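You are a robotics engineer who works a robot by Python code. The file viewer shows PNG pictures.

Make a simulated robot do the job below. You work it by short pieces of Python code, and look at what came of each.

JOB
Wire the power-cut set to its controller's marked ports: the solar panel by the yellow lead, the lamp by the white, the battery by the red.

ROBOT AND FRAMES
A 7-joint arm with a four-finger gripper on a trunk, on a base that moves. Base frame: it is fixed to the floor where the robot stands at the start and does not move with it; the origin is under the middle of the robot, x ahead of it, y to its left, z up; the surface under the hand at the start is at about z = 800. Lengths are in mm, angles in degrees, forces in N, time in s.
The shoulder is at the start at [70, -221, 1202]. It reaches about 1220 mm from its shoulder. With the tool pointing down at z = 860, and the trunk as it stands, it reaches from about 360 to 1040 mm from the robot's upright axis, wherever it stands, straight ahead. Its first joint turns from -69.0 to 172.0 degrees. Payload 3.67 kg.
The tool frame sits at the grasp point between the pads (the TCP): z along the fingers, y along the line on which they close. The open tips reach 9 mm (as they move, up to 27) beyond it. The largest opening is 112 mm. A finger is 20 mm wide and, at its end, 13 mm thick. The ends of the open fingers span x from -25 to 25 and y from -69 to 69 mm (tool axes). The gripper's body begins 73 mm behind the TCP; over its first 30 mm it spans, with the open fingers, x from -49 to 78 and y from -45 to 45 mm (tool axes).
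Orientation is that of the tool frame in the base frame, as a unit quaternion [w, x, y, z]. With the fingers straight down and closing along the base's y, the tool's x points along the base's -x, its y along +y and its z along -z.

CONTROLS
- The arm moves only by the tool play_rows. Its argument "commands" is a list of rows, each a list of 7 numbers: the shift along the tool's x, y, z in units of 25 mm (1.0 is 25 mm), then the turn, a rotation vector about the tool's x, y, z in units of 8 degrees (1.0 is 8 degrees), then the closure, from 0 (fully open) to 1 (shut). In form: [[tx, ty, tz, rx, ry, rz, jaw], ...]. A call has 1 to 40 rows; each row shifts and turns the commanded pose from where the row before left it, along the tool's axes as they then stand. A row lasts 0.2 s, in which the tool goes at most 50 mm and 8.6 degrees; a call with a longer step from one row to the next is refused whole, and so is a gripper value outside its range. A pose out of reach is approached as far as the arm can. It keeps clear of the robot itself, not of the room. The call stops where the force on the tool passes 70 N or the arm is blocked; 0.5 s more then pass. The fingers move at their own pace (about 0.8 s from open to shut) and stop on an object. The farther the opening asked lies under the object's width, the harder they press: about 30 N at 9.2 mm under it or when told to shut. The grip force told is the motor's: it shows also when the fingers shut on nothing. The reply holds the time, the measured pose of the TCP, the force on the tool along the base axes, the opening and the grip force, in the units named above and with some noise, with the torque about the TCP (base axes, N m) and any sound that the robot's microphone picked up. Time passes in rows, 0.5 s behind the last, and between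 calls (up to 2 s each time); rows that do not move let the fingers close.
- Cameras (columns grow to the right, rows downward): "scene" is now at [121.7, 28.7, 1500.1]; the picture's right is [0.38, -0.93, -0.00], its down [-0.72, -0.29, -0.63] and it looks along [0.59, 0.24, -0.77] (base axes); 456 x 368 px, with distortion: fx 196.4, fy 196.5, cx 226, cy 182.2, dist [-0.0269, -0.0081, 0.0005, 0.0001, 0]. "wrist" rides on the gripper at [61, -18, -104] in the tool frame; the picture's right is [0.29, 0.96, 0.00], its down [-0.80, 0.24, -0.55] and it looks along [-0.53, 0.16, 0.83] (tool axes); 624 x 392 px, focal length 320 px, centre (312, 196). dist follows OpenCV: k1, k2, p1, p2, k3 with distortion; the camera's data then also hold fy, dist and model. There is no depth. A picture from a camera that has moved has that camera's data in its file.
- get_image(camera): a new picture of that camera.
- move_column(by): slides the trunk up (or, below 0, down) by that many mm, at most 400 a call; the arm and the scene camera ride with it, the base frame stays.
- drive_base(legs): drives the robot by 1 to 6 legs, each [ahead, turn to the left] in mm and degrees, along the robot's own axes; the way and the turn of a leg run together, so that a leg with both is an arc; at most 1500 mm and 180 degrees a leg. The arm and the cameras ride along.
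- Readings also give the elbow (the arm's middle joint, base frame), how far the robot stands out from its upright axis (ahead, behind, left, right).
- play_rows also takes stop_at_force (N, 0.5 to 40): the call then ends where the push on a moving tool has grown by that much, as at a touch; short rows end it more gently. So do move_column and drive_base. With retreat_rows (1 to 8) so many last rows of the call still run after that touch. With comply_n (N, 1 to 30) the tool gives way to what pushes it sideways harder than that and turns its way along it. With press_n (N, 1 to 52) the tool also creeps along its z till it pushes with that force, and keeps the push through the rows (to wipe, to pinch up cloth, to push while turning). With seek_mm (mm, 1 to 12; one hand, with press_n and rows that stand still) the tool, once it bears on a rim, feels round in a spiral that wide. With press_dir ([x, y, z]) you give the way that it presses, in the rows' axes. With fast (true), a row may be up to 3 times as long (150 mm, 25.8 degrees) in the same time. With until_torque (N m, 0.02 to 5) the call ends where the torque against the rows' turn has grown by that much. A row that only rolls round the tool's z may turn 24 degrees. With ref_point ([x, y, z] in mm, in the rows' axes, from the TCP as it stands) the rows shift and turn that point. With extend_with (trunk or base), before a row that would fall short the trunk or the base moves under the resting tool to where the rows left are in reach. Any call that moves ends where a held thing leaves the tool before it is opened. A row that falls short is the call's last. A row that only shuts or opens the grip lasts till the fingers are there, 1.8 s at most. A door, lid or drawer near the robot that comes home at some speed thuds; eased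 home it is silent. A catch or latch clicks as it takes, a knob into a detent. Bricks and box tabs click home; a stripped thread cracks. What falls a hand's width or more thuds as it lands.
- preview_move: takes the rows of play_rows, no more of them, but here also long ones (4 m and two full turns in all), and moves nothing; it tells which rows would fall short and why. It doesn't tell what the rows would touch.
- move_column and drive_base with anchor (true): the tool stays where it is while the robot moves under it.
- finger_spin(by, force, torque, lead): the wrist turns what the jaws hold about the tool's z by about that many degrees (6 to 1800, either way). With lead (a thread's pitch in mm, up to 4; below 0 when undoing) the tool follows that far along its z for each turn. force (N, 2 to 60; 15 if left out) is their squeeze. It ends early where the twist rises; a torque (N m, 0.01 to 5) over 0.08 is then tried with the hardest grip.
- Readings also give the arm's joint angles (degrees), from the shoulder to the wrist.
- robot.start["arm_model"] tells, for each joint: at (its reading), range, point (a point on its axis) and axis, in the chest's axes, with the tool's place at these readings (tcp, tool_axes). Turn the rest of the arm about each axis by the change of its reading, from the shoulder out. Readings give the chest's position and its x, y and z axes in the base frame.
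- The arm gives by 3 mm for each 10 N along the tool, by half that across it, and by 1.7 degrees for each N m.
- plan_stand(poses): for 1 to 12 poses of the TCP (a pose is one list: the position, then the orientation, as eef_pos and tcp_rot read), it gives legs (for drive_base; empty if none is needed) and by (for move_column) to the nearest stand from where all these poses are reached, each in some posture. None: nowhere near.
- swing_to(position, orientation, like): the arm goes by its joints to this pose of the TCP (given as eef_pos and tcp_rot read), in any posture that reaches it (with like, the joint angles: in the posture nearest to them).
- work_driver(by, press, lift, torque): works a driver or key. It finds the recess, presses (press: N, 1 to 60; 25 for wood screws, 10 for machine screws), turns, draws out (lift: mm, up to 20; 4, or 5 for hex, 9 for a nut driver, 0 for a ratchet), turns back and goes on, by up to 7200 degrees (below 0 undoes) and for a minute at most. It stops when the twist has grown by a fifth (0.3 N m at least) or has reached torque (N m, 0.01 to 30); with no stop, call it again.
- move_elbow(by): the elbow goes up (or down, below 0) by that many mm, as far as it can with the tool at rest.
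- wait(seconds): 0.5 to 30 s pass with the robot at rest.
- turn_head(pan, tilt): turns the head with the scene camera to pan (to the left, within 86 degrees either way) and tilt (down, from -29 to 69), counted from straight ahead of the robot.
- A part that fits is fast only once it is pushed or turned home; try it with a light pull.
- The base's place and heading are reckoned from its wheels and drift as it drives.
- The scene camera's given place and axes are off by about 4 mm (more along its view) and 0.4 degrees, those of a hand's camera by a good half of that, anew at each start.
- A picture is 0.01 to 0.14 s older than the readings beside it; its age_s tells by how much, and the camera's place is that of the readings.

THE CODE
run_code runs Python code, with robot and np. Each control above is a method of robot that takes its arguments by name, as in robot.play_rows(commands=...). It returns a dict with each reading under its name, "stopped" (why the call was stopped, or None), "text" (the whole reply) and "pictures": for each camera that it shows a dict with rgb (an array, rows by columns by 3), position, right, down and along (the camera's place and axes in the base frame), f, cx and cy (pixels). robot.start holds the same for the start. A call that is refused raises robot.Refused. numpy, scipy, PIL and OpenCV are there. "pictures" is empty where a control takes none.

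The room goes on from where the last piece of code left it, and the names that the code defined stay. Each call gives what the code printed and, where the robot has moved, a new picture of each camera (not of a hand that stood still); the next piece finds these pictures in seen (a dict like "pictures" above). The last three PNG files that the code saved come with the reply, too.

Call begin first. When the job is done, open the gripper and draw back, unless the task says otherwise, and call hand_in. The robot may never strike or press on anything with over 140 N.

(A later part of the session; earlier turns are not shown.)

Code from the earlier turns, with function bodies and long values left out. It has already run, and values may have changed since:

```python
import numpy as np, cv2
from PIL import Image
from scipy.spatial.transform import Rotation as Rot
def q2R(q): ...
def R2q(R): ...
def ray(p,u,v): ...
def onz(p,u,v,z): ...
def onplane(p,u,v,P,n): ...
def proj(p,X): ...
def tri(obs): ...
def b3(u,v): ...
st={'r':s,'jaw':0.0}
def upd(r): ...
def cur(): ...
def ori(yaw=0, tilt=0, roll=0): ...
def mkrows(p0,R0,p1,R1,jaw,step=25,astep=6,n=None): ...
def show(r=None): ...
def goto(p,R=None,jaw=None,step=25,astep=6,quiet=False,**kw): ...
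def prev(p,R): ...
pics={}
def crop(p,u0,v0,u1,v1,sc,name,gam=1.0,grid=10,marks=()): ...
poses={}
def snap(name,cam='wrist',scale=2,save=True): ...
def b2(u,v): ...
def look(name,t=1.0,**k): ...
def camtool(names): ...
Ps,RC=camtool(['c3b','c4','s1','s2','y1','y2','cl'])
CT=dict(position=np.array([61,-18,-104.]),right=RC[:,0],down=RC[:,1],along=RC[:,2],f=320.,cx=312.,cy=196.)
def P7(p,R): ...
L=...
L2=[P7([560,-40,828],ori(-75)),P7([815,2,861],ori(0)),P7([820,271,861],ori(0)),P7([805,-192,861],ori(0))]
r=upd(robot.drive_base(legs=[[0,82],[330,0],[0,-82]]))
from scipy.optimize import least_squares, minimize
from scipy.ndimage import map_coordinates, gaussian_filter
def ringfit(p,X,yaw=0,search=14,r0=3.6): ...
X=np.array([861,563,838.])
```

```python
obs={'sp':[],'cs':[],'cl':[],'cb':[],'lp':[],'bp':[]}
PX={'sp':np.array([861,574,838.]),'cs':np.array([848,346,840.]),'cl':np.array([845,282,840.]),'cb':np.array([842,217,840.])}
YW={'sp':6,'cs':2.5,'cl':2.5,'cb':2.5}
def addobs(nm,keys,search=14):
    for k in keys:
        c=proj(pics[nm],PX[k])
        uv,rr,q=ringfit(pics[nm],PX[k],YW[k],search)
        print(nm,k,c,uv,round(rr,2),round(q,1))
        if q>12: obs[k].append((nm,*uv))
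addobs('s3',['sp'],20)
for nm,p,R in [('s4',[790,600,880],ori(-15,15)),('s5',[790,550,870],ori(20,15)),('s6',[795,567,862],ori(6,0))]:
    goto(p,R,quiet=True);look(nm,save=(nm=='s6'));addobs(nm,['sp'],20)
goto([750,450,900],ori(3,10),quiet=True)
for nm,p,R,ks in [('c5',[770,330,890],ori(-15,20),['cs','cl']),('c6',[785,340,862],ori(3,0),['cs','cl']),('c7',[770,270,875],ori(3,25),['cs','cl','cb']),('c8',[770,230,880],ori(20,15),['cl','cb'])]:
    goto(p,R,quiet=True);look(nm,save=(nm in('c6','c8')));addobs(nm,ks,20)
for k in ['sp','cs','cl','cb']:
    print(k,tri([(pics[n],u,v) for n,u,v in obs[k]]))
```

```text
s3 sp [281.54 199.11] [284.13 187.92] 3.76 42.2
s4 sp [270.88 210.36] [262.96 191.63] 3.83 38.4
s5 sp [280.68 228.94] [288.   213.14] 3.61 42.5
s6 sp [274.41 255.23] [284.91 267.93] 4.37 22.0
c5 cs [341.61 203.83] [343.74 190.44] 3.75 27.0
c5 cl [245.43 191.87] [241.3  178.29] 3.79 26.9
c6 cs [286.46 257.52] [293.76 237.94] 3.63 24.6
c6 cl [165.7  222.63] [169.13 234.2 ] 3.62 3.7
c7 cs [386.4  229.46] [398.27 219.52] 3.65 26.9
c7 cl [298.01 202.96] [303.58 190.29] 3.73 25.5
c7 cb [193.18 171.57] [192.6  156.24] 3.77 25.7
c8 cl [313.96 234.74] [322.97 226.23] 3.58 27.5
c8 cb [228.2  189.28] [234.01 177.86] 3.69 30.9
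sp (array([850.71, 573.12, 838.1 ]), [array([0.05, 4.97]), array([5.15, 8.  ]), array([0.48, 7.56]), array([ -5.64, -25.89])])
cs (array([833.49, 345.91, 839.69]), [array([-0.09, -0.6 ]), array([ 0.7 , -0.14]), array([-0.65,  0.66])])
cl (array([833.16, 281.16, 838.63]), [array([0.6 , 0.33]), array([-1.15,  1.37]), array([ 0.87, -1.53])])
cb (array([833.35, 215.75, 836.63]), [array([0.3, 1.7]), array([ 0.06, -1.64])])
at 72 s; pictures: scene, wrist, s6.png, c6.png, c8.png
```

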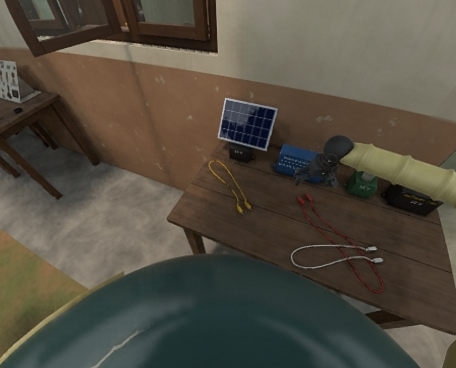

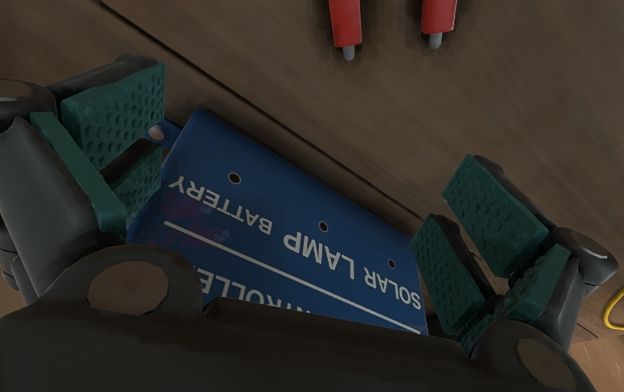

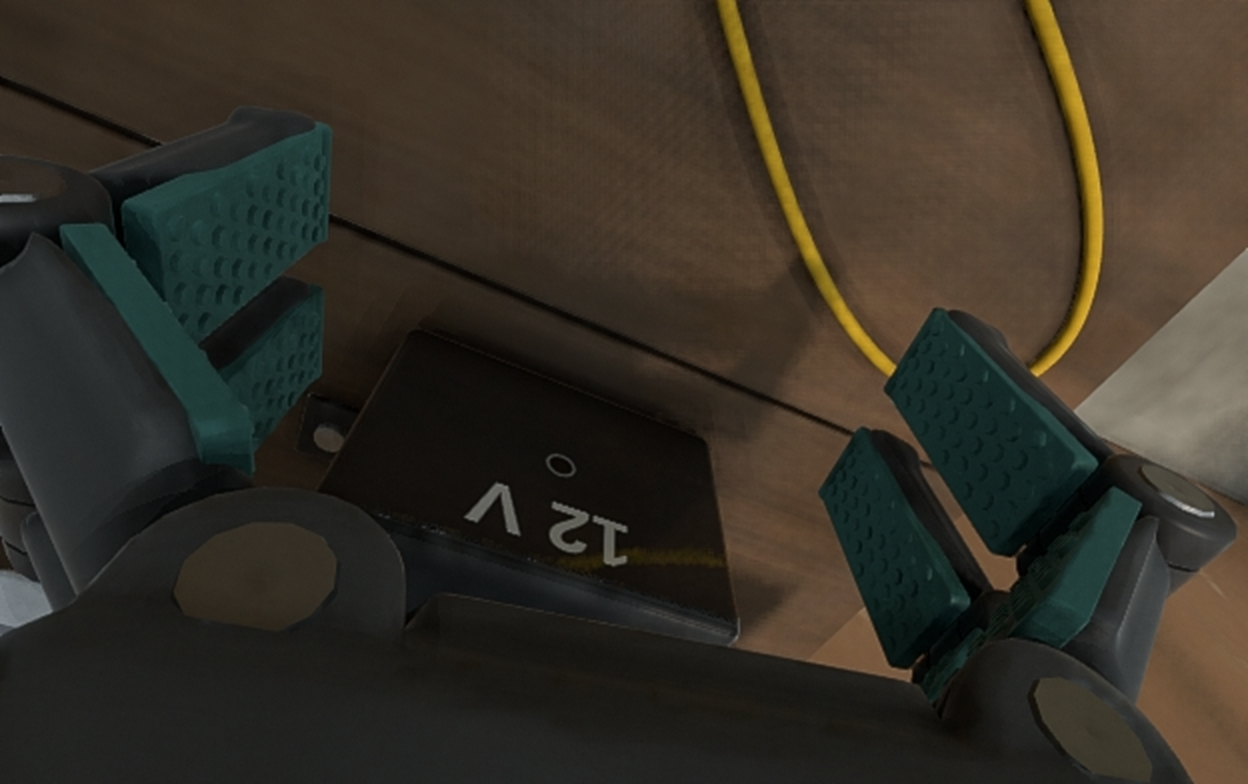

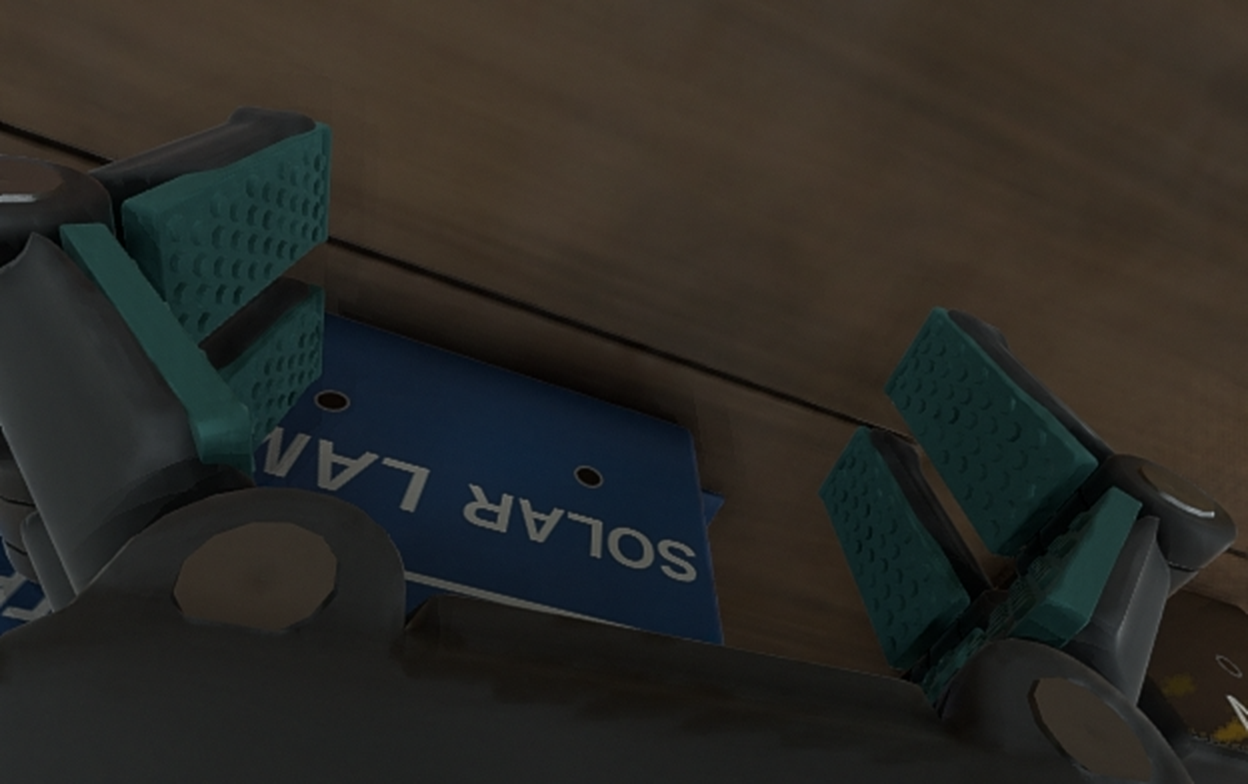

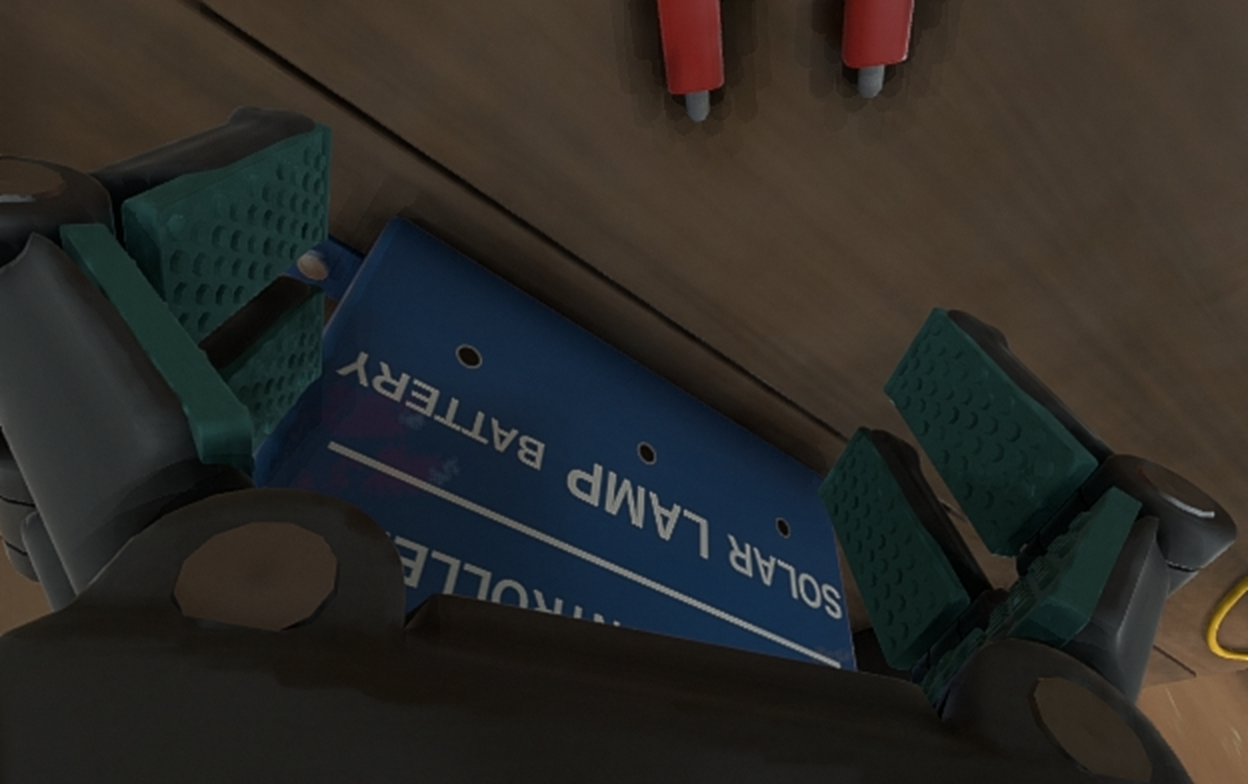

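```python
PX.update(sp=np.array([847,573,838.]),cs=np.array([833.5,345.9,839.5]),cl=np.array([833,281.2,839]),cb=np.array([833,216,838.]))
obs['sp']=obs['sp'][:3];addobs('s6',['sp'],8);addobs('c6',['cl'],8);addobs('c8',['cs'],8)
def viaeef(nm):
    P,R=poses[nm];M=R@RC
    return dict(position=P+R@np.array([60.7,-18,-103.6]),right=M[:,0],down=M[:,1],along=M[:,2],f=320.,cx=312.,cy=196.)
for k in ['sp','cs','cl','cb']:
    X,e=tri([(pics[n],u,v) for n,u,v in obs[k]]);print(k,X,np.array(e).round(1).tolist())
    X,e=tri([(viaeef(n),u,v) for n,u,v in obs[k]]);print('  eef',X,np.array(e).round(1).tolist())
def yawof(nm,a,b,z):
    A=onz(pics[nm],*a,z);B=onz(pics[nm],*b,z);d=B-A
    return round(np.degrees(np.arctan2(-d[0],d[1])),2),A,B
D={k:{n:(u,v) for n,u,v in obs[k]} for k in obs}
for nm,k1,k2 in [('c5','cl','cs'),('c6','cl','cs'),('c7','cb','cs'),('c8','cb','cs')]: print(nm,yawof(nm,D[k1][nm],D[k2][nm],839))
print('solar',yawof('s3',b2(467,260),b2(687,339),800),yawof('s6',b2(415,330),b2(706,439),800),yawof('s1',b2(607,311),b2(789,361),800))
print('lamp',yawof('l1',b2(508,179),b2(716,245),800),yawof('l2',b2(580,146),b2(838,231),800))
print('bat',yawof('b1',b2(405,134),b2(791,261),800),yawof('b2',b2(455,97),b2(937,256),800))
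print('ctrl old',yawof('c1',b2(460,367),b2(735,441),840),yawof('c2',b2(459,304),b2(834,408),840))
```

```text
s6 sp [281.48 237.02] [279.95 232.23] 3.59 35.5
c6 cl [167.17 202.41] [165.56 200.  ] 3.73 20.8
c8 cs [393.24 261.48] [391.07 263.43] 3.54 17.0
sp [845.58 570.65 836.88] [[-0.8, -0.5], [0.7, 0.5], [1.9, 0.1], [-1.6, 0.2]]
  eef [842.63 569.81 839.38] [[0.9, 0.4], [0.0, 0.2], [-0.1, -0.1], [-1.3, -0.7]]
cs [834.63 346.08 839.31] [[0.0, 0.1], [0.4, 1.1], [-1.4, 1.0], [1.2, -1.5]]
  eef [835.01 346.4  837.61] [[0.1, 2.0], [0.1, -0.2], [-0.4, -1.0], [0.7, -0.6]]
cl [832.31 280.84 839.12] [[-0.3, 0.0], [-1.4, 1.2], [1.2, -1.7], [0.9, 1.2]]
  eef [832.3  280.31 837.79] [[-0.3, 2.0], [-0.6, -1.2], [0.8, -0.6], [0.8, -0.1]]
cb [833.35 215.75 836.63] [[0.3, 1.7], [0.1, -1.6]]
  eef [832.02 214.66 836.96] [[-0.1, -0.4], [-0.0, 0.4]]
c5 (np.float64(-2.22), array([832.4 , 280.97, 839.  ]), array([834.92, 346.06, 839.  ]))
c6 (np.float64(-2.15), array([831.83, 280.32, 839.  ]), array([834.29, 345.74, 839.  ]))
c7 (np.float64(-2.35), array([828.29, 216.29, 839.  ]), array([833.63, 346.49, 839.  ]))
c8 (np.float64(-2.17), array([832.07, 215.7 , 839.  ]), array([837.06, 347.48, 839.  ]))
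solar (np.float64(-1.09), array([844.41, 522.14, 800.  ]), array([846.25, 618.92, 800.  ])) (np.float64(-1.49), array([844.12, 522.45, 800.  ]), array([846.64, 619.56, 800.  ])) (np.float64(-0.32), array([860.44, 513.36, 800.  ]), array([860.98, 609.91, 800.  ]))
lamp (np.float64(-1.3), array([839.03, -38.56, 800.  ]), array([840.88,  42.91, 800.  ])) (np.float64(-2.15), array([839.44, -39.56, 800.  ]), array([842.51,  42.13, 800.  ]))
bat (np.float64(-1.95), array([ 828.24, -265.95,  800.  ]), array([ 833.26, -118.89,  800.  ])) (np.float64(-2.1), array([ 828.37, -265.05,  800.  ]), array([ 833.68, -120.12,  800.  ]))
ctrl old (np.float64(-2.49), array([842.81, 206.47, 840.  ]), array([848.43, 335.88, 840.  ])) (np.float64(-2.51), array([842.78, 206.65, 840.  ]), array([848.49, 336.8 , 840.  ]))
at 72 s; pictures: none, as the robot has not moved
```

```python
YW.update(sp=-1.2,cs=-2.2,cl=-2.2,cb=-2.2,lp=-1.9,bp=-2.2)
PX.update(sp=np.array([844.5,570.3,838.]),cs=np.array([834.8,346.2,838.5]),cl=np.array([832.3,280.6,838.5]),cb=np.array([830,215.5,838.5]))
def jawfor(w): return float(np.clip(1-(w+0.5)/112.5,0,1))
def grip(j):
    st['jaw']=j; return upd(robot.play_rows(commands=[[0,0,0,0,0,0,float(j)]]))
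def rel(dw,jaw=None,step=25,**kw):
    # shift by dw in base axes, from the commanded pose
    if jaw is None: jaw=st['jaw']
    st['jaw']=jaw
    p,R=cur();dw=np.array(dw,float);n=max(1,int(np.ceil(np.linalg.norm(dw)/step)))
    t=R.T@dw/n/25
    return upd(robot.play_rows(commands=[[*map(float,t),0,0,0,float(jaw)]]*n,**kw))
goto([700,330,900],ori(-30),quiet=True)
goto([560,360,850],ori(-131),jaw=jawfor(30));print(st['r']['joint angles'])
for w in (30,14):
    grip(jawfor(w));goto([560,360,836],ori(-131),quiet=True)
    r=rel([0,0,-16],step=0.8,stop_at_force=2);show();print(r['text'].split('\n')[0])
    r=upd(robot.wait(seconds=0.5));print(r['eef_pos'],r.get('mean force'),r['torque'])
    rel([0,0,10])
```

```text
t 78.0 pos [560.6, 359.6, 851.5] z [0.005, 0.002, -1.0] y [0.754, -0.657, 0.002] F [-0.2, 0.0, -0.6] T [0.03, 0.02, 0.01] w 30.0 gf 0.0 stop None
[74.6, 30.4, 88.7, 124.8, 73.7, 90.1, 44.8]
t 81.7 pos [561.0, 361.0, 827.8] z [-0.006, -0.001, -1.0] y [0.757, -0.654, -0.004] F [0.2, -0.8, -0.7] T [0.0, 0.03, -0.02] w 30.0 gf 0.2 stop stopped in row 12: the force on the tool changed by as much as was asked; the commanded pose now lies on the row's line, as far along as the tool got
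time: 81.7
[561.0, 361.0, 827.7] [-0.13, 0.19, -0.01] [0.03, 0.0, -0.01]
t 87.3 pos [558.9, 359.8, 828.4] z [-0.006, -0.001, -1.0] y [0.757, -0.654, -0.004] F [0.3, -0.2, -0.1] T [-0.06, 0.02, -0.03] w 14.0 gf 0.0 stop stopped in row 15: the force on the tool changed by as much as was asked; the commanded pose now lies on the row's line, as far along as the tool got
time: 87.3
[558.9, 359.8, 828.4] [0.0, -0.04, 0.22] [-0.01, -0.02, 0.0]
at 88 s; pictures: scene, wrist
```

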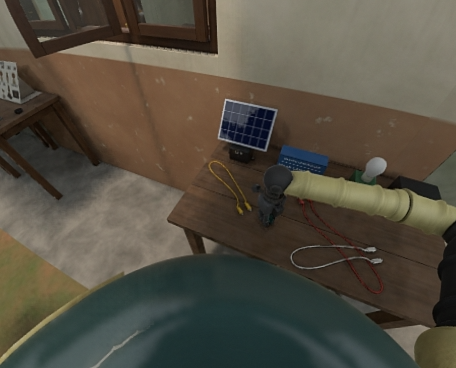

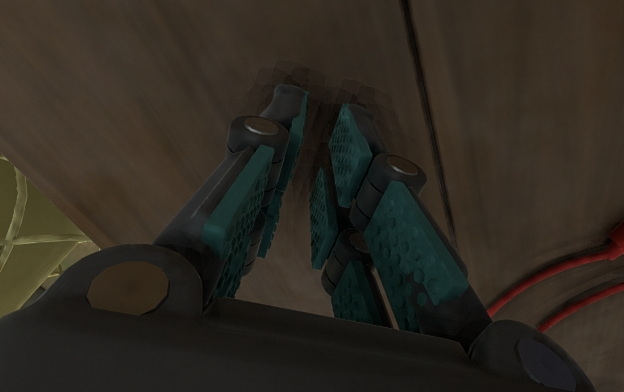

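```python
def hd(yaw): return np.array([np.cos(np.radians(yaw)),np.sin(np.radians(yaw)),0])
def circ(C,ax,r,n=40):
    a=np.cross(ax,[0,0,1.]) if abs(ax[2])<.9 else np.cross(ax,[1.,0,0]);a/=np.linalg.norm(a);b=np.cross(ax,a)
    th=np.linspace(0,2*np.pi,n,endpoint=False)
    return C+r*(np.outer(np.cos(th),a)+np.outer(np.sin(th),b))
def projN(p,X):
    d=X-p['position'];z=d@p['along']
    return np.stack([p['cx']+p['f']*(d@p['right'])/z,p['cy']+p['f']*(d@p['down'])/z],1)
PL=dict(pin=9.5,rp=2.75,L=28.,rb=6.5,sr=9.)
def hulls(p,F,ax,P=None):
    # F: centre of the body's front face, ax: toward the pin
    P=P or PL;out=[]
    for segs in [[(0,P['rp']),(P['pin']-1,P['rp']),(P['pin'],P['rp']-.7)],[(0,P['rb']),(-P['L']+1,P['rb']),(-P['L'],P['rb']-1)],[(-P['L'],4),(-P['L']-P['sr'],2.8)]]:
        pts=np.vstack([projN(p,circ(F+ax*t,ax,r)) for t,r in segs]).astype(np.float32)
        out.append(cv2.convexHull(pts)[:,0])
    return out
def overlay(p,HH,name,sc=8,pad=25,gam=.8,marks=()):
    if isinstance(p,str):p=pics[p]
    A=np.vstack(HH);u0,v0=np.maximum(A.min(0).astype(int)-pad,0);u1,v1=np.minimum(A.max(0).astype(int)+pad,[624,392])
    crop(p,u0,v0,u1,v1,sc,name,gam,marks=marks)
    a=np.array(Image.open(name+'.png'))
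    for H in HH: cv2.polylines(a,[((H-[u0,v0]+.5)*sc).astype(np.int32)],True,(0,255,0),1)
    Image.fromarray(a).save(name+'.png')
def soft(p,col):
    a=p['rgb'].astype(float);R,G,B=a[...,0],a[...,1],a[...,2]
    sg=lambda x:1/(1+np.exp(-np.clip(x,-30,30)))
    grey=sg((B-75)/6)*sg((B/(R+1)-.8)/.05)
    if col=='y': return np.maximum(sg((G-B-42)/6)*sg((R-G+5)/3),grey)
    if col=='r': return np.maximum(sg((R-G-50)/7),grey)
    return grey
def render(HH,box,ss=4):
    u0,v0,u1,v1=box;m=np.zeros(((v1-v0)*ss,(u1-u0)*ss),np.uint8)
    for H in HH: cv2.fillConvexPoly(m,np.round((((H-[u0,v0]+.5)*ss)-.5)*16).astype(np.int32),255,cv2.LINE_8,4)
    return cv2.resize(m,(u1-u0,v1-v0),interpolation=cv2.INTER_AREA)/255.
def fitplug(nm,F,yaw,col,z=806.5,shape=False,rng=8):
    p=pics[nm];S=soft(p,col);F=np.array([F[0],F[1],z])
    A=np.vstack(hulls(p,F,hd(yaw)));box=(*np.maximum(A.min(0).astype(int)-30,0),*np.minimum(A.max(0).astype(int)+30,[624,392]))
    T=S[box[1]:box[3],box[0]:box[2]]
    def mk(x):
        P=dict(PL)
        if len(x)>3:P.update(pin=x[3],L=x[4],rb=x[5])
        return hulls(p,np.array([x[0],x[1],z]),hd(x[2]),P)
    f=lambda x:((render(mk(x),box)-T)**2).sum()
    x0=min(([F[0]+a,F[1]+b,yaw+c] for a in np.arange(-rng,rng+.1,2) for b in np.arange(-rng,rng+.1,2) for c in (-8,0,8)),key=f)
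    x0=np.array(x0+([PL['pin'],PL['L'],PL['rb']] if shape else []))
    for it in range(2):
        o=minimize(f,x0,method='Nelder-Mead',options=dict(initial_simplex=np.vstack([x0,x0+np.diag([1,1,3,.5,.5,.3][:len(x0)])]),xatol=.03,fatol=.02));x0=o.x
    overlay(p,mk(o.x),nm+'_fit')
    return o.x
goto([560,360,880],ori(-131),jaw=jawfor(60),quiet=True)
Fg=np.array([600.2-13,417+10,0])-hd(-131)*9.5
goto([*(Fg-hd(-131)*28)[:2],860],ori(-131));look('g1')
x=fitplug('g1',Fg,-131,'y',shape=True);print(x)
```

```text
t 90.6 pos [611.0, 455.7, 858.8] z [-0.001, -0.003, -1.0] y [0.756, -0.654, 0.001] F [0.6, 0.2, -0.5] T [-0.05, 0.02, 0.02] w 60.0 gf 0.0 stop None
[ 589.81  435.34 -130.3     8.77   27.8     6.18]
at 92 s; pictures: scene, wrist, g1.png, g1_fit.png
```

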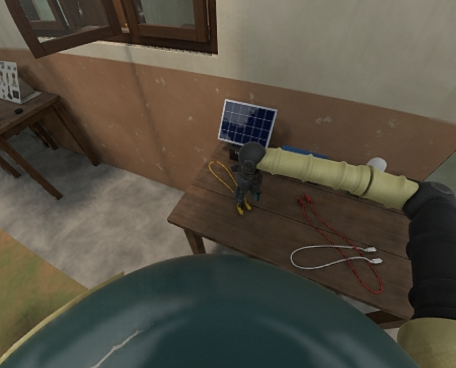

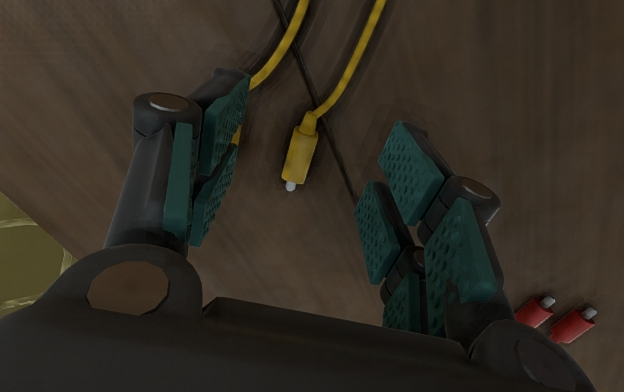

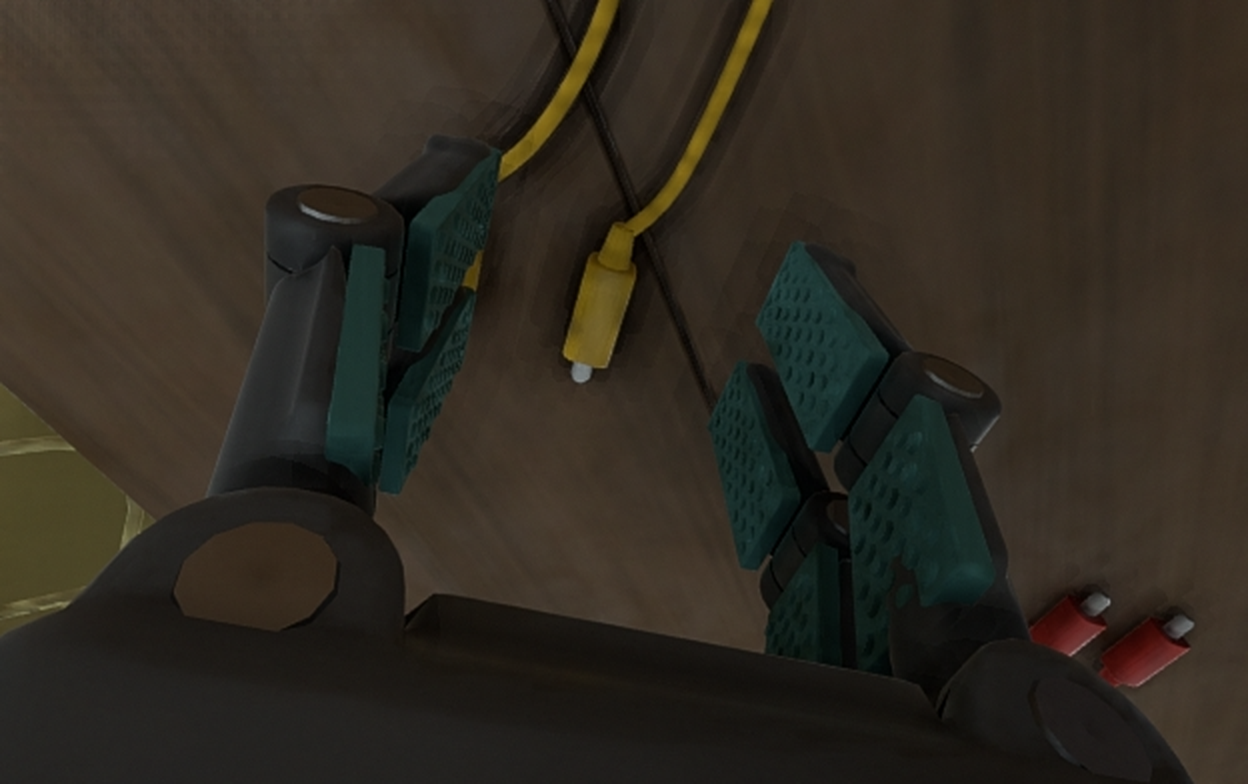

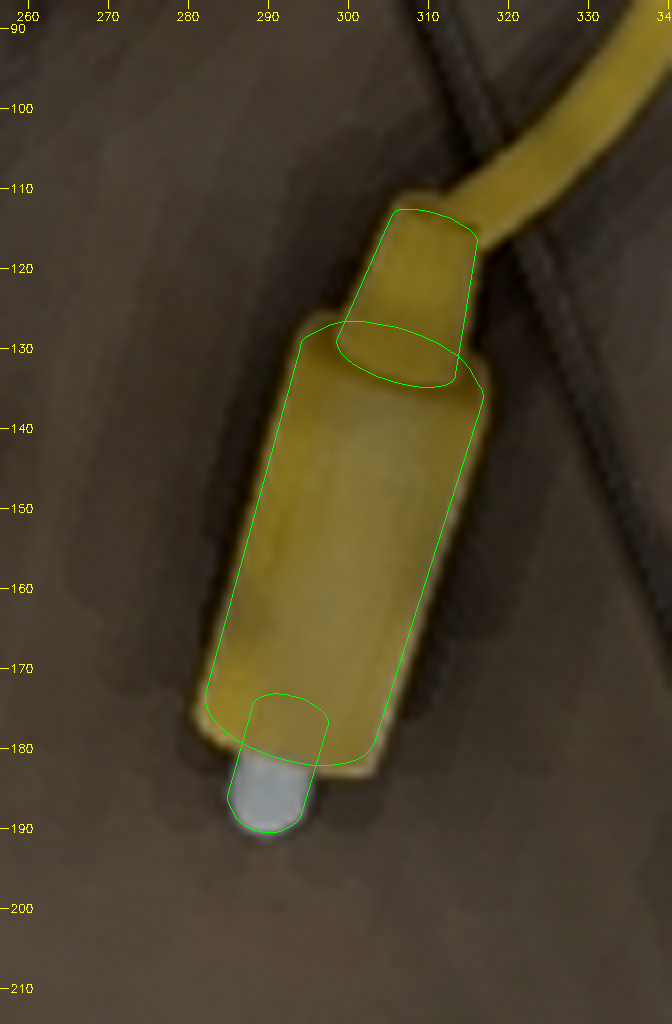

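```python
PL.update(pin=9.,L=28.,rb=6.5,sr=10.)
def camframe(nm):
    # tool pose implied by the picture's camera pose
    p=pics[nm];R=np.array([p['right'],p['down'],p['along']]).T@RC.T
    return p['position']-R@np.array([61,-17,-104.]),R
def topre(nm,x,back=29,z=838,w=28):
    Pc,Rc=camframe(nm);T=np.array([x[0],x[1],0])-hd(x[2])*back;T[2]=z
    p0,R0=cur();R1=ori(x[2])
    d=T-Pc; d[2]=z-(Pc[2]+p0[2])/2
    grip(jawfor(w))
    rows=mkrows(p0,R0,p0+d,R1,st['jaw'],12,6)
    r=upd(robot.play_rows(commands=rows,stop_at_force=6));show()
topre('g1',x);look('g2',save=False)
x=fitplug('g2',x[:2],x[2],'y',rng=2);Pc,Rc=camframe('g2');print(x,Pc,Rc.T@(np.array([x[0],x[1],806.5])-Pc))
```

```text
t 93.3 pos [609.7, 455.2, 838.4] z [-0.005, 0.006, -1.0] y [0.761, -0.649, -0.008] F [0.8, -0.4, 0.5] T [0.04, 0.02, 0.0] w 28.0 gf 0.0 stop None
[ 590.71  435.83 -130.74] [609.15 456.24 837.43] [-27.55  -0.51  30.88]
at 94 s; pictures: scene, wrist, g2_fit.png
```

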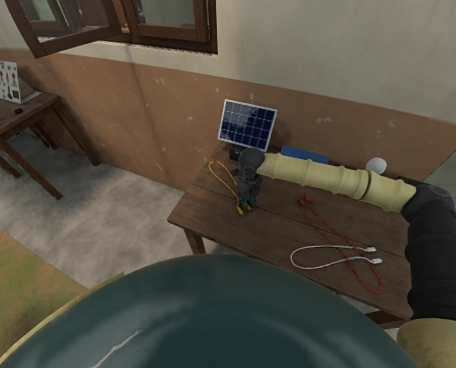

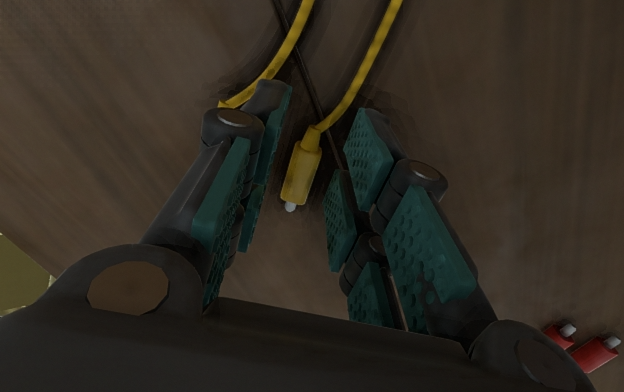

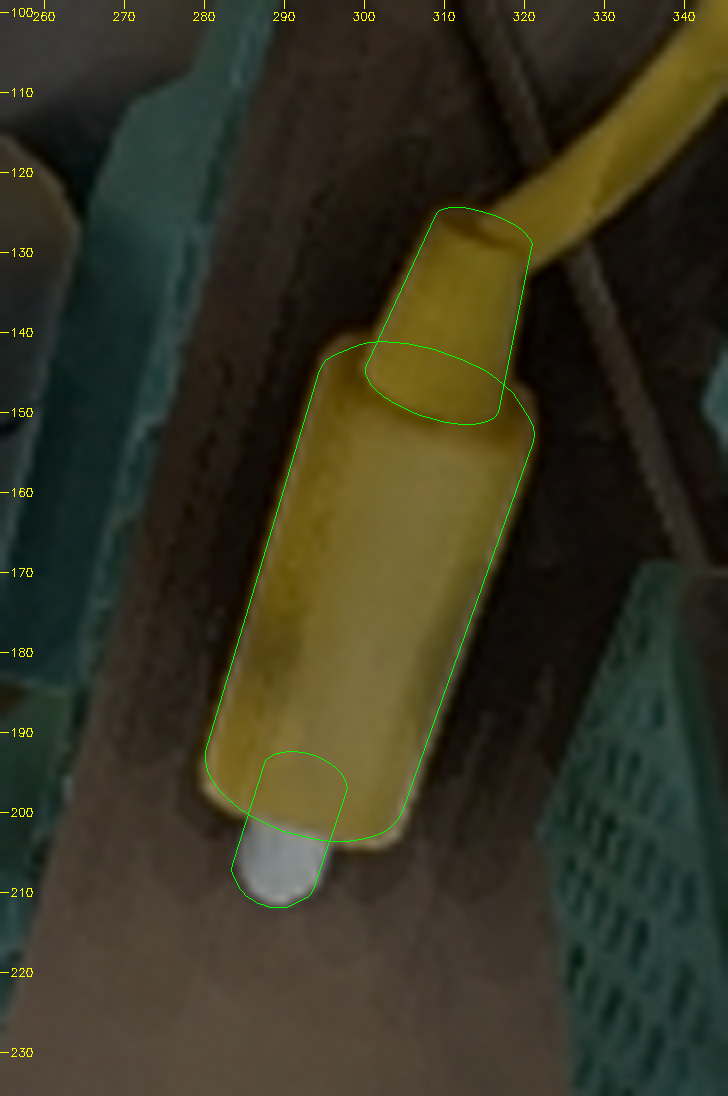

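```python
def relt(dt,rv=(0,0,0),n=None,jaw=None,**kw):
    # shift (mm) and turn (deg) in tool axes, from the commanded pose
    if jaw is None: jaw=st['jaw']
    st['jaw']=jaw;dt=np.array(dt,float);rv=np.array(rv,float)
    if n is None:n=max(1,int(np.ceil(max(np.linalg.norm(dt)/15,np.linalg.norm(rv)/5))))
    rows=mkrows(np.zeros(3),np.eye(3),dt,Rot.from_rotvec(np.radians(rv)).as_matrix(),jaw,n=n)
    return upd(robot.play_rows(commands=rows,**kw))
def takeit():
    r=relt([0,0,14],n=16,stop_at_force=2.5);show()
    relt([0,0,-0.8])
    grip(jawfor(20));grip(jawfor(15));grip(1.0);r=upd(robot.wait(seconds=0.5));show()
relt([1.5,-0.4,0])
takeit();snap('g3',save=False);crop('g3',250,90,370,240,6,'g3c',.8)
```

```text
t 98.1 pos [609.9, 455.4, 831.8] z [-0.003, 0.007, -1.0] y [0.761, -0.649, -0.007] F [-0.1, -0.5, -0.2] T [-0.01, -0.01, 0.0] w 28.0 gf 0.0 stop stopped in row 13: the force on the tool changed by as much as was asked; the commanded pose now lies on the row's line, as far along as the tool got
t 101.3 pos [609.5, 454.7, 832.9] z [-0.003, 0.003, -1.0] y [0.762, -0.647, -0.004] F [0.3, -0.5, 0.5] T [-0.01, -0.02, -0.03] w 12.5 gf 29.7 stop None
at 101 s; pictures: scene, wrist, g3c.png
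```

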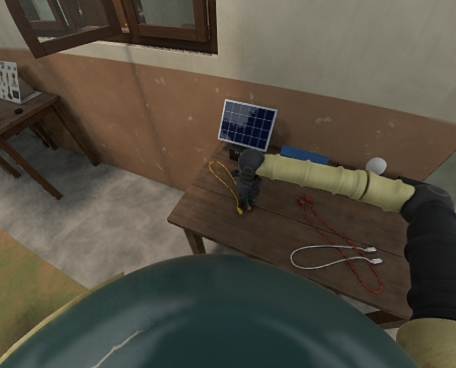

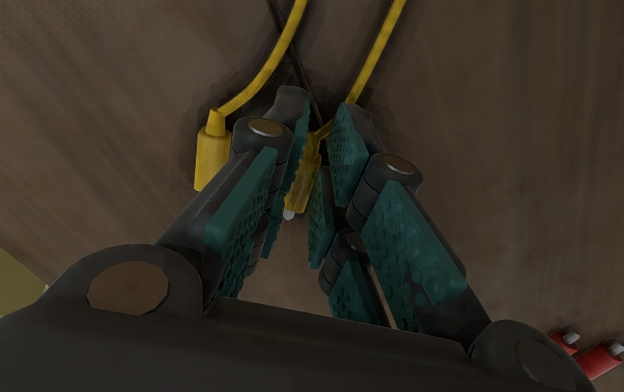

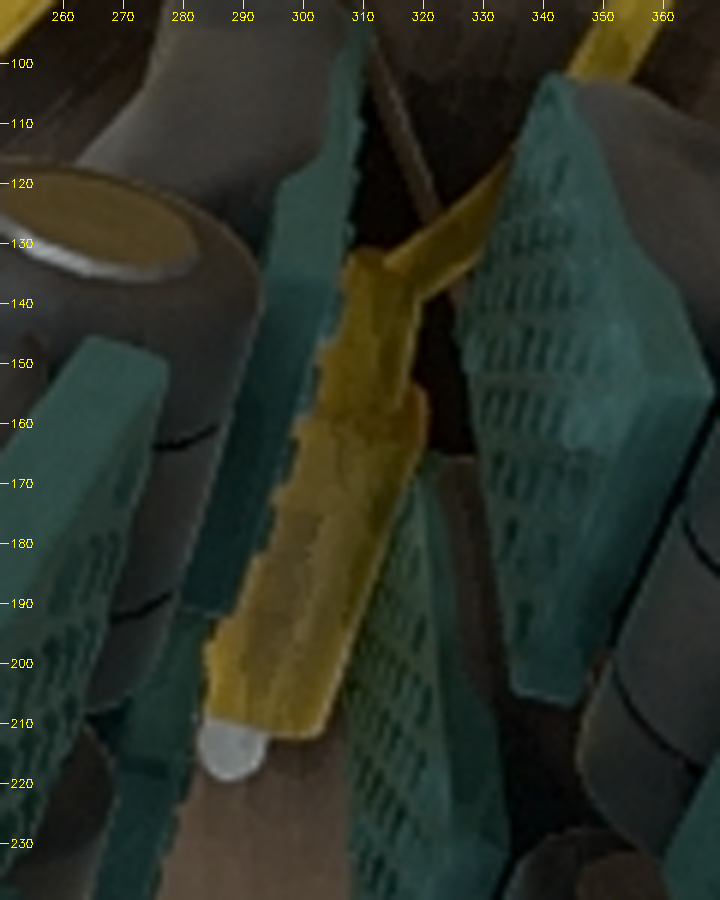

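```python
Pc,Rc=camframe('g2')
for uv in [(319,130),(332,117),(345,103),(358,82),(370,58)]: print(Rc.T@(onz(pics['g2'],*uv,802)-Pc))
grip(jawfor(28));relt([0,0,-3]);relt([0,7,0],jaw=jawfor(40));grip(jawfor(40))
look('g4',0.5,save=False);crop('g4',180,50,420,260,4,'g4c',.8)
r=relt([0,0,14],n=16,stop_at_force=2.5);show()
```

```text
[ 8.06  2.35 35.42]
[15.64  6.1  35.4 ]
[23.29  9.51 35.39]
[33.28 11.71 35.38]
[43.54 12.93 35.39]
t 106.8 pos [614.7, 451.7, 829.5] z [-0.003, 0.003, -1.0] y [0.762, -0.647, -0.004] F [0.0, -0.3, 0.9] T [-0.02, 0.04, 0.01] w 40.0 gf 0.0 stop stopped in row 12: the force on the tool changed by as much as was asked; the commanded pose now lies on the row's line, as far along as the tool got
at 107 s; pictures: scene, wrist, g4c.png
```

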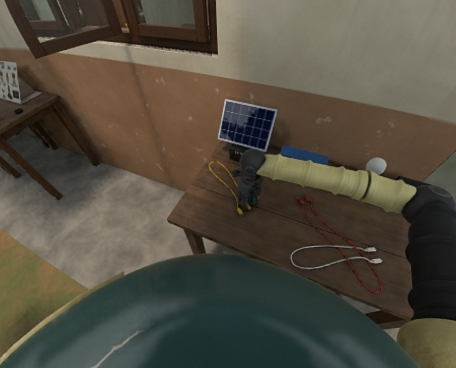

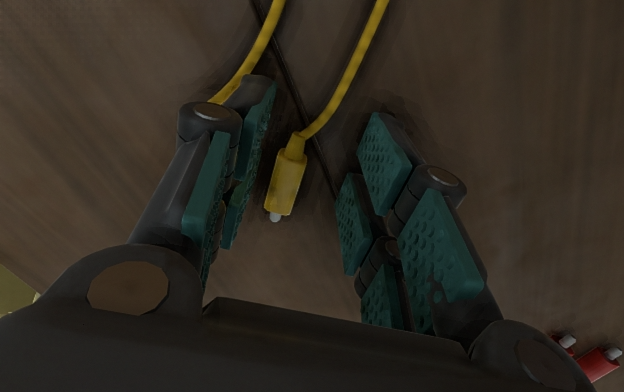

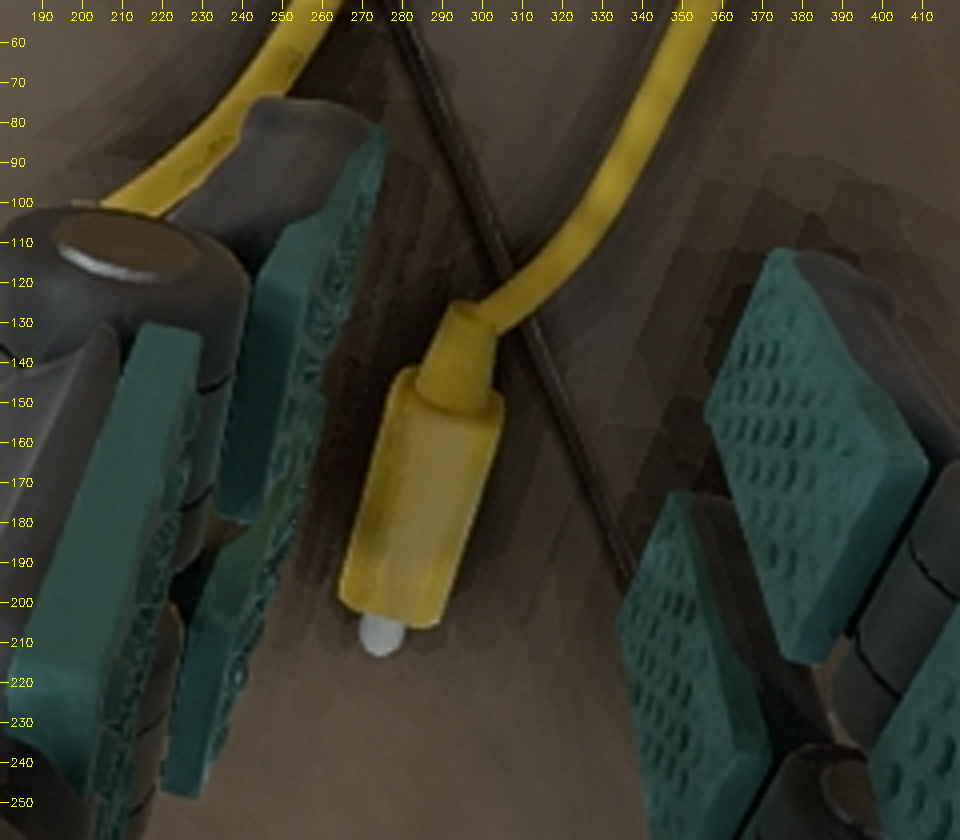

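```python
relt([0,0,-1.0]);relt([0,-6.5,0],jaw=jawfor(27),n=3);grip(jawfor(20));grip(jawfor(15));grip(1.0);upd(robot.wait(seconds=0.5));show()
snap('g5',save=False);Pc,Rc=camframe('g5');print(Pc)
relt([0,0,-40],n=4);look('g6',save=False);show()
crop('g5',260,120,350,240,8,'g5c',.8);crop('g6',260,120,350,240,8,'g6c',.8)
```

```text
t 110.4 pos [610.8, 456.3, 829.2] z [-0.003, 0.003, -1.0] y [0.762, -0.647, -0.004] F [0.5, -0.1, -0.4] T [0.0, -0.01, -0.01] w 13.2 gf 29.8 stop None
[610.9  457.45 830.46]
t 112.8 pos [610.6, 455.2, 869.6] z [-0.004, 0.005, -1.0] y [0.762, -0.647, -0.006] F [-0.7, -0.5, -1.0] T [-0.01, 0.01, -0.05] w 13.2 gf 29.4 stop None
at 113 s; pictures: scene, wrist, g5c.png, g6c.png
```

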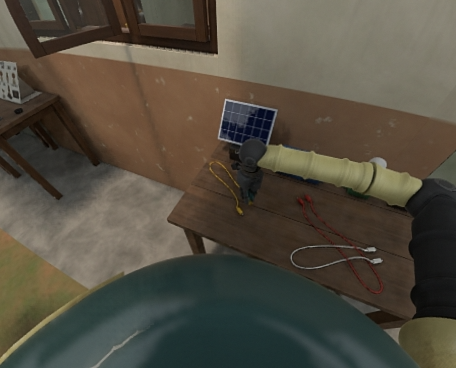

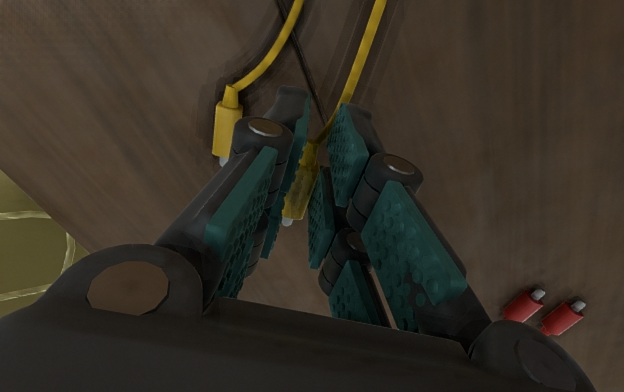

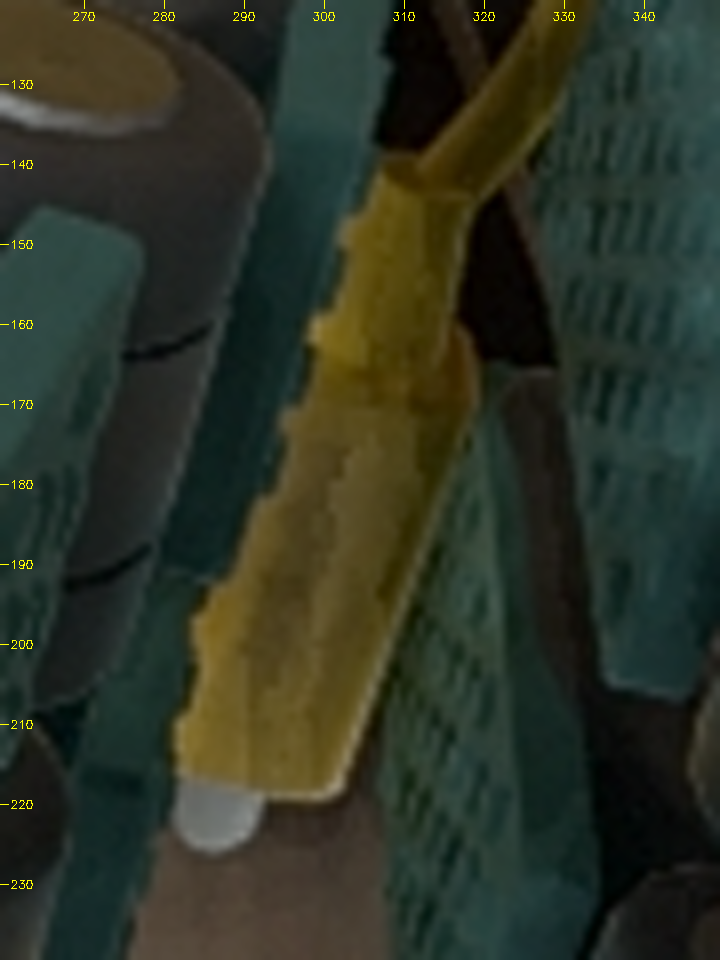

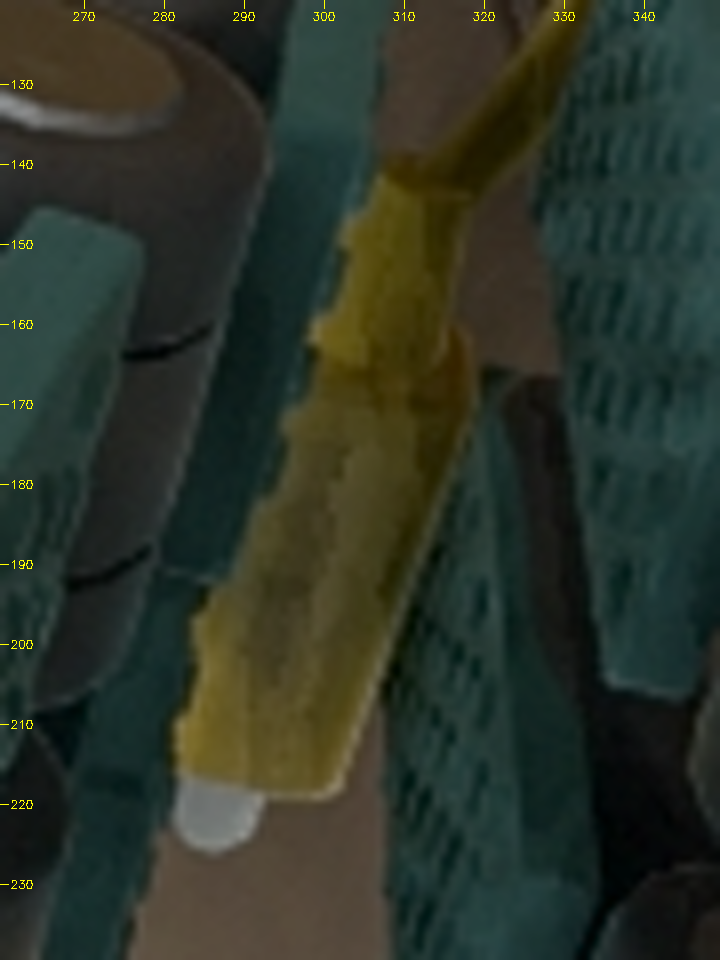

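```python
CT['position']=np.array([61,-17,-104.])
def tiptool(uv,z=22.): return onz(CT,*uv,z)
TIP=tiptool((286.7,222));print(TIP)
def tippose(k,d,R=None,dz=0):
    R=ori(YW[k]) if R is None else R
    return PX[k]-hd(YW[k])*d+[0,0,dz]-R@TIP,R
goto([660,480,900],ori(-65),step=15,astep=5,quiet=True,stop_at_force=10)
p,R=tippose('sp',60,dz=25);goto(p,R,step=15,astep=5,quiet=True,stop_at_force=10)
p,R=tippose('sp',25);goto(p,R,step=10,stop_at_force=6);look('i1');show()
```

```text
[-37.84  -0.4   22.  ]
t 123.8 pos [781.8, 572.1, 860.5] z [0.004, -0.004, -1.0] y [0.024, 1.0, -0.004] F [0.9, 0.3, -0.8] T [-0.01, 0.01, -0.01] w 13.2 gf 29.6 stop None
t 124.8 pos [781.9, 571.8, 860.3] z [0.004, -0.004, -1.0] y [0.024, 1.0, -0.004] F [0.0, 0.4, 0.1] T [0.0, 0.0, 0.0] w 13.2 gf 29.9 stop None
at 125 s; pictures: scene, wrist, i1.png
```

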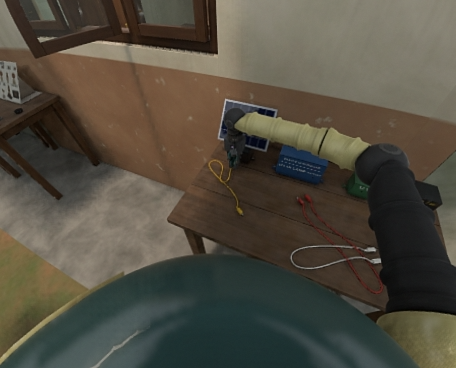

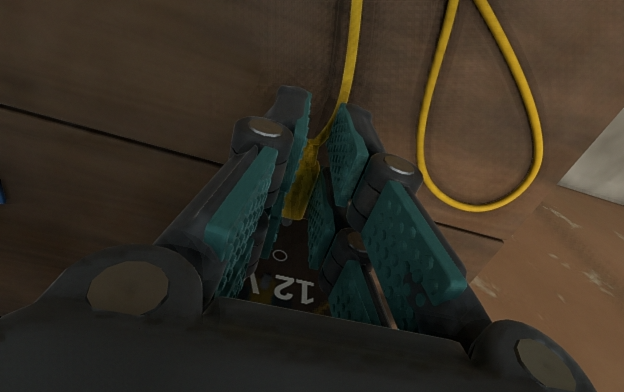

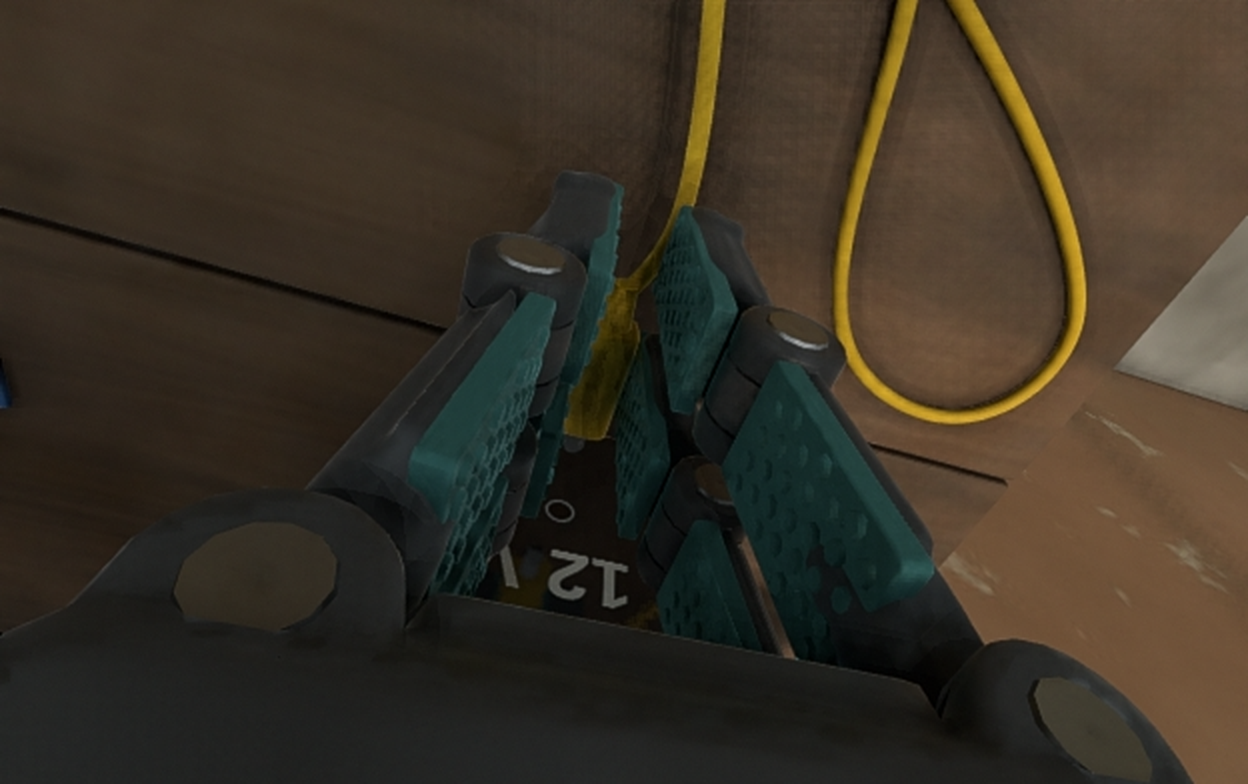

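```python
def portoff(nm,k,search=10,view=True):
    p=pics[nm];Pc,Rc=camframe(nm)
    uv,rr,q=ringfit(p,PX[k],YW[k],search)
    Xw=onplane(p,*uv,PX[k],hd(YW[k]));Xt=Rc.T@(Xw-Pc)
    Xz=onz(CT,*uv,TIP[2])
    print(nm,'ring',uv,round(rr,2),round(q,1),'world',Xw,'off(tool, face known)',Xt-TIP,'off(height known)',Xz-TIP)
    if view: crop(nm,255,185,325,275,10,nm+'c',.6,marks=[uv,proj(CT,TIP)])
    return Xt-TIP,Xz-TIP
a,b=portoff('i1','sp')
relt([a[0]+9,a[1],0]);look('i2',save=False);a,b=portoff('i2','sp')
```

```text
i1 ring [279.5 255. ] 3.63 43.3 world [844.49 569.97 838.53] off(tool, face known) [-22.48   1.76  -0.57] off(height known) [-23.03   1.85   0.  ]
i2 ring [282.6  236.25] 3.64 22.7 world [844.5  570.23 839.  ] off(tool, face known) [-9.69  0.28  0.03] off(height known) [-9.67  0.28  0.  ]
at 126 s; pictures: scene, wrist, i1c.png, i2c.png
```

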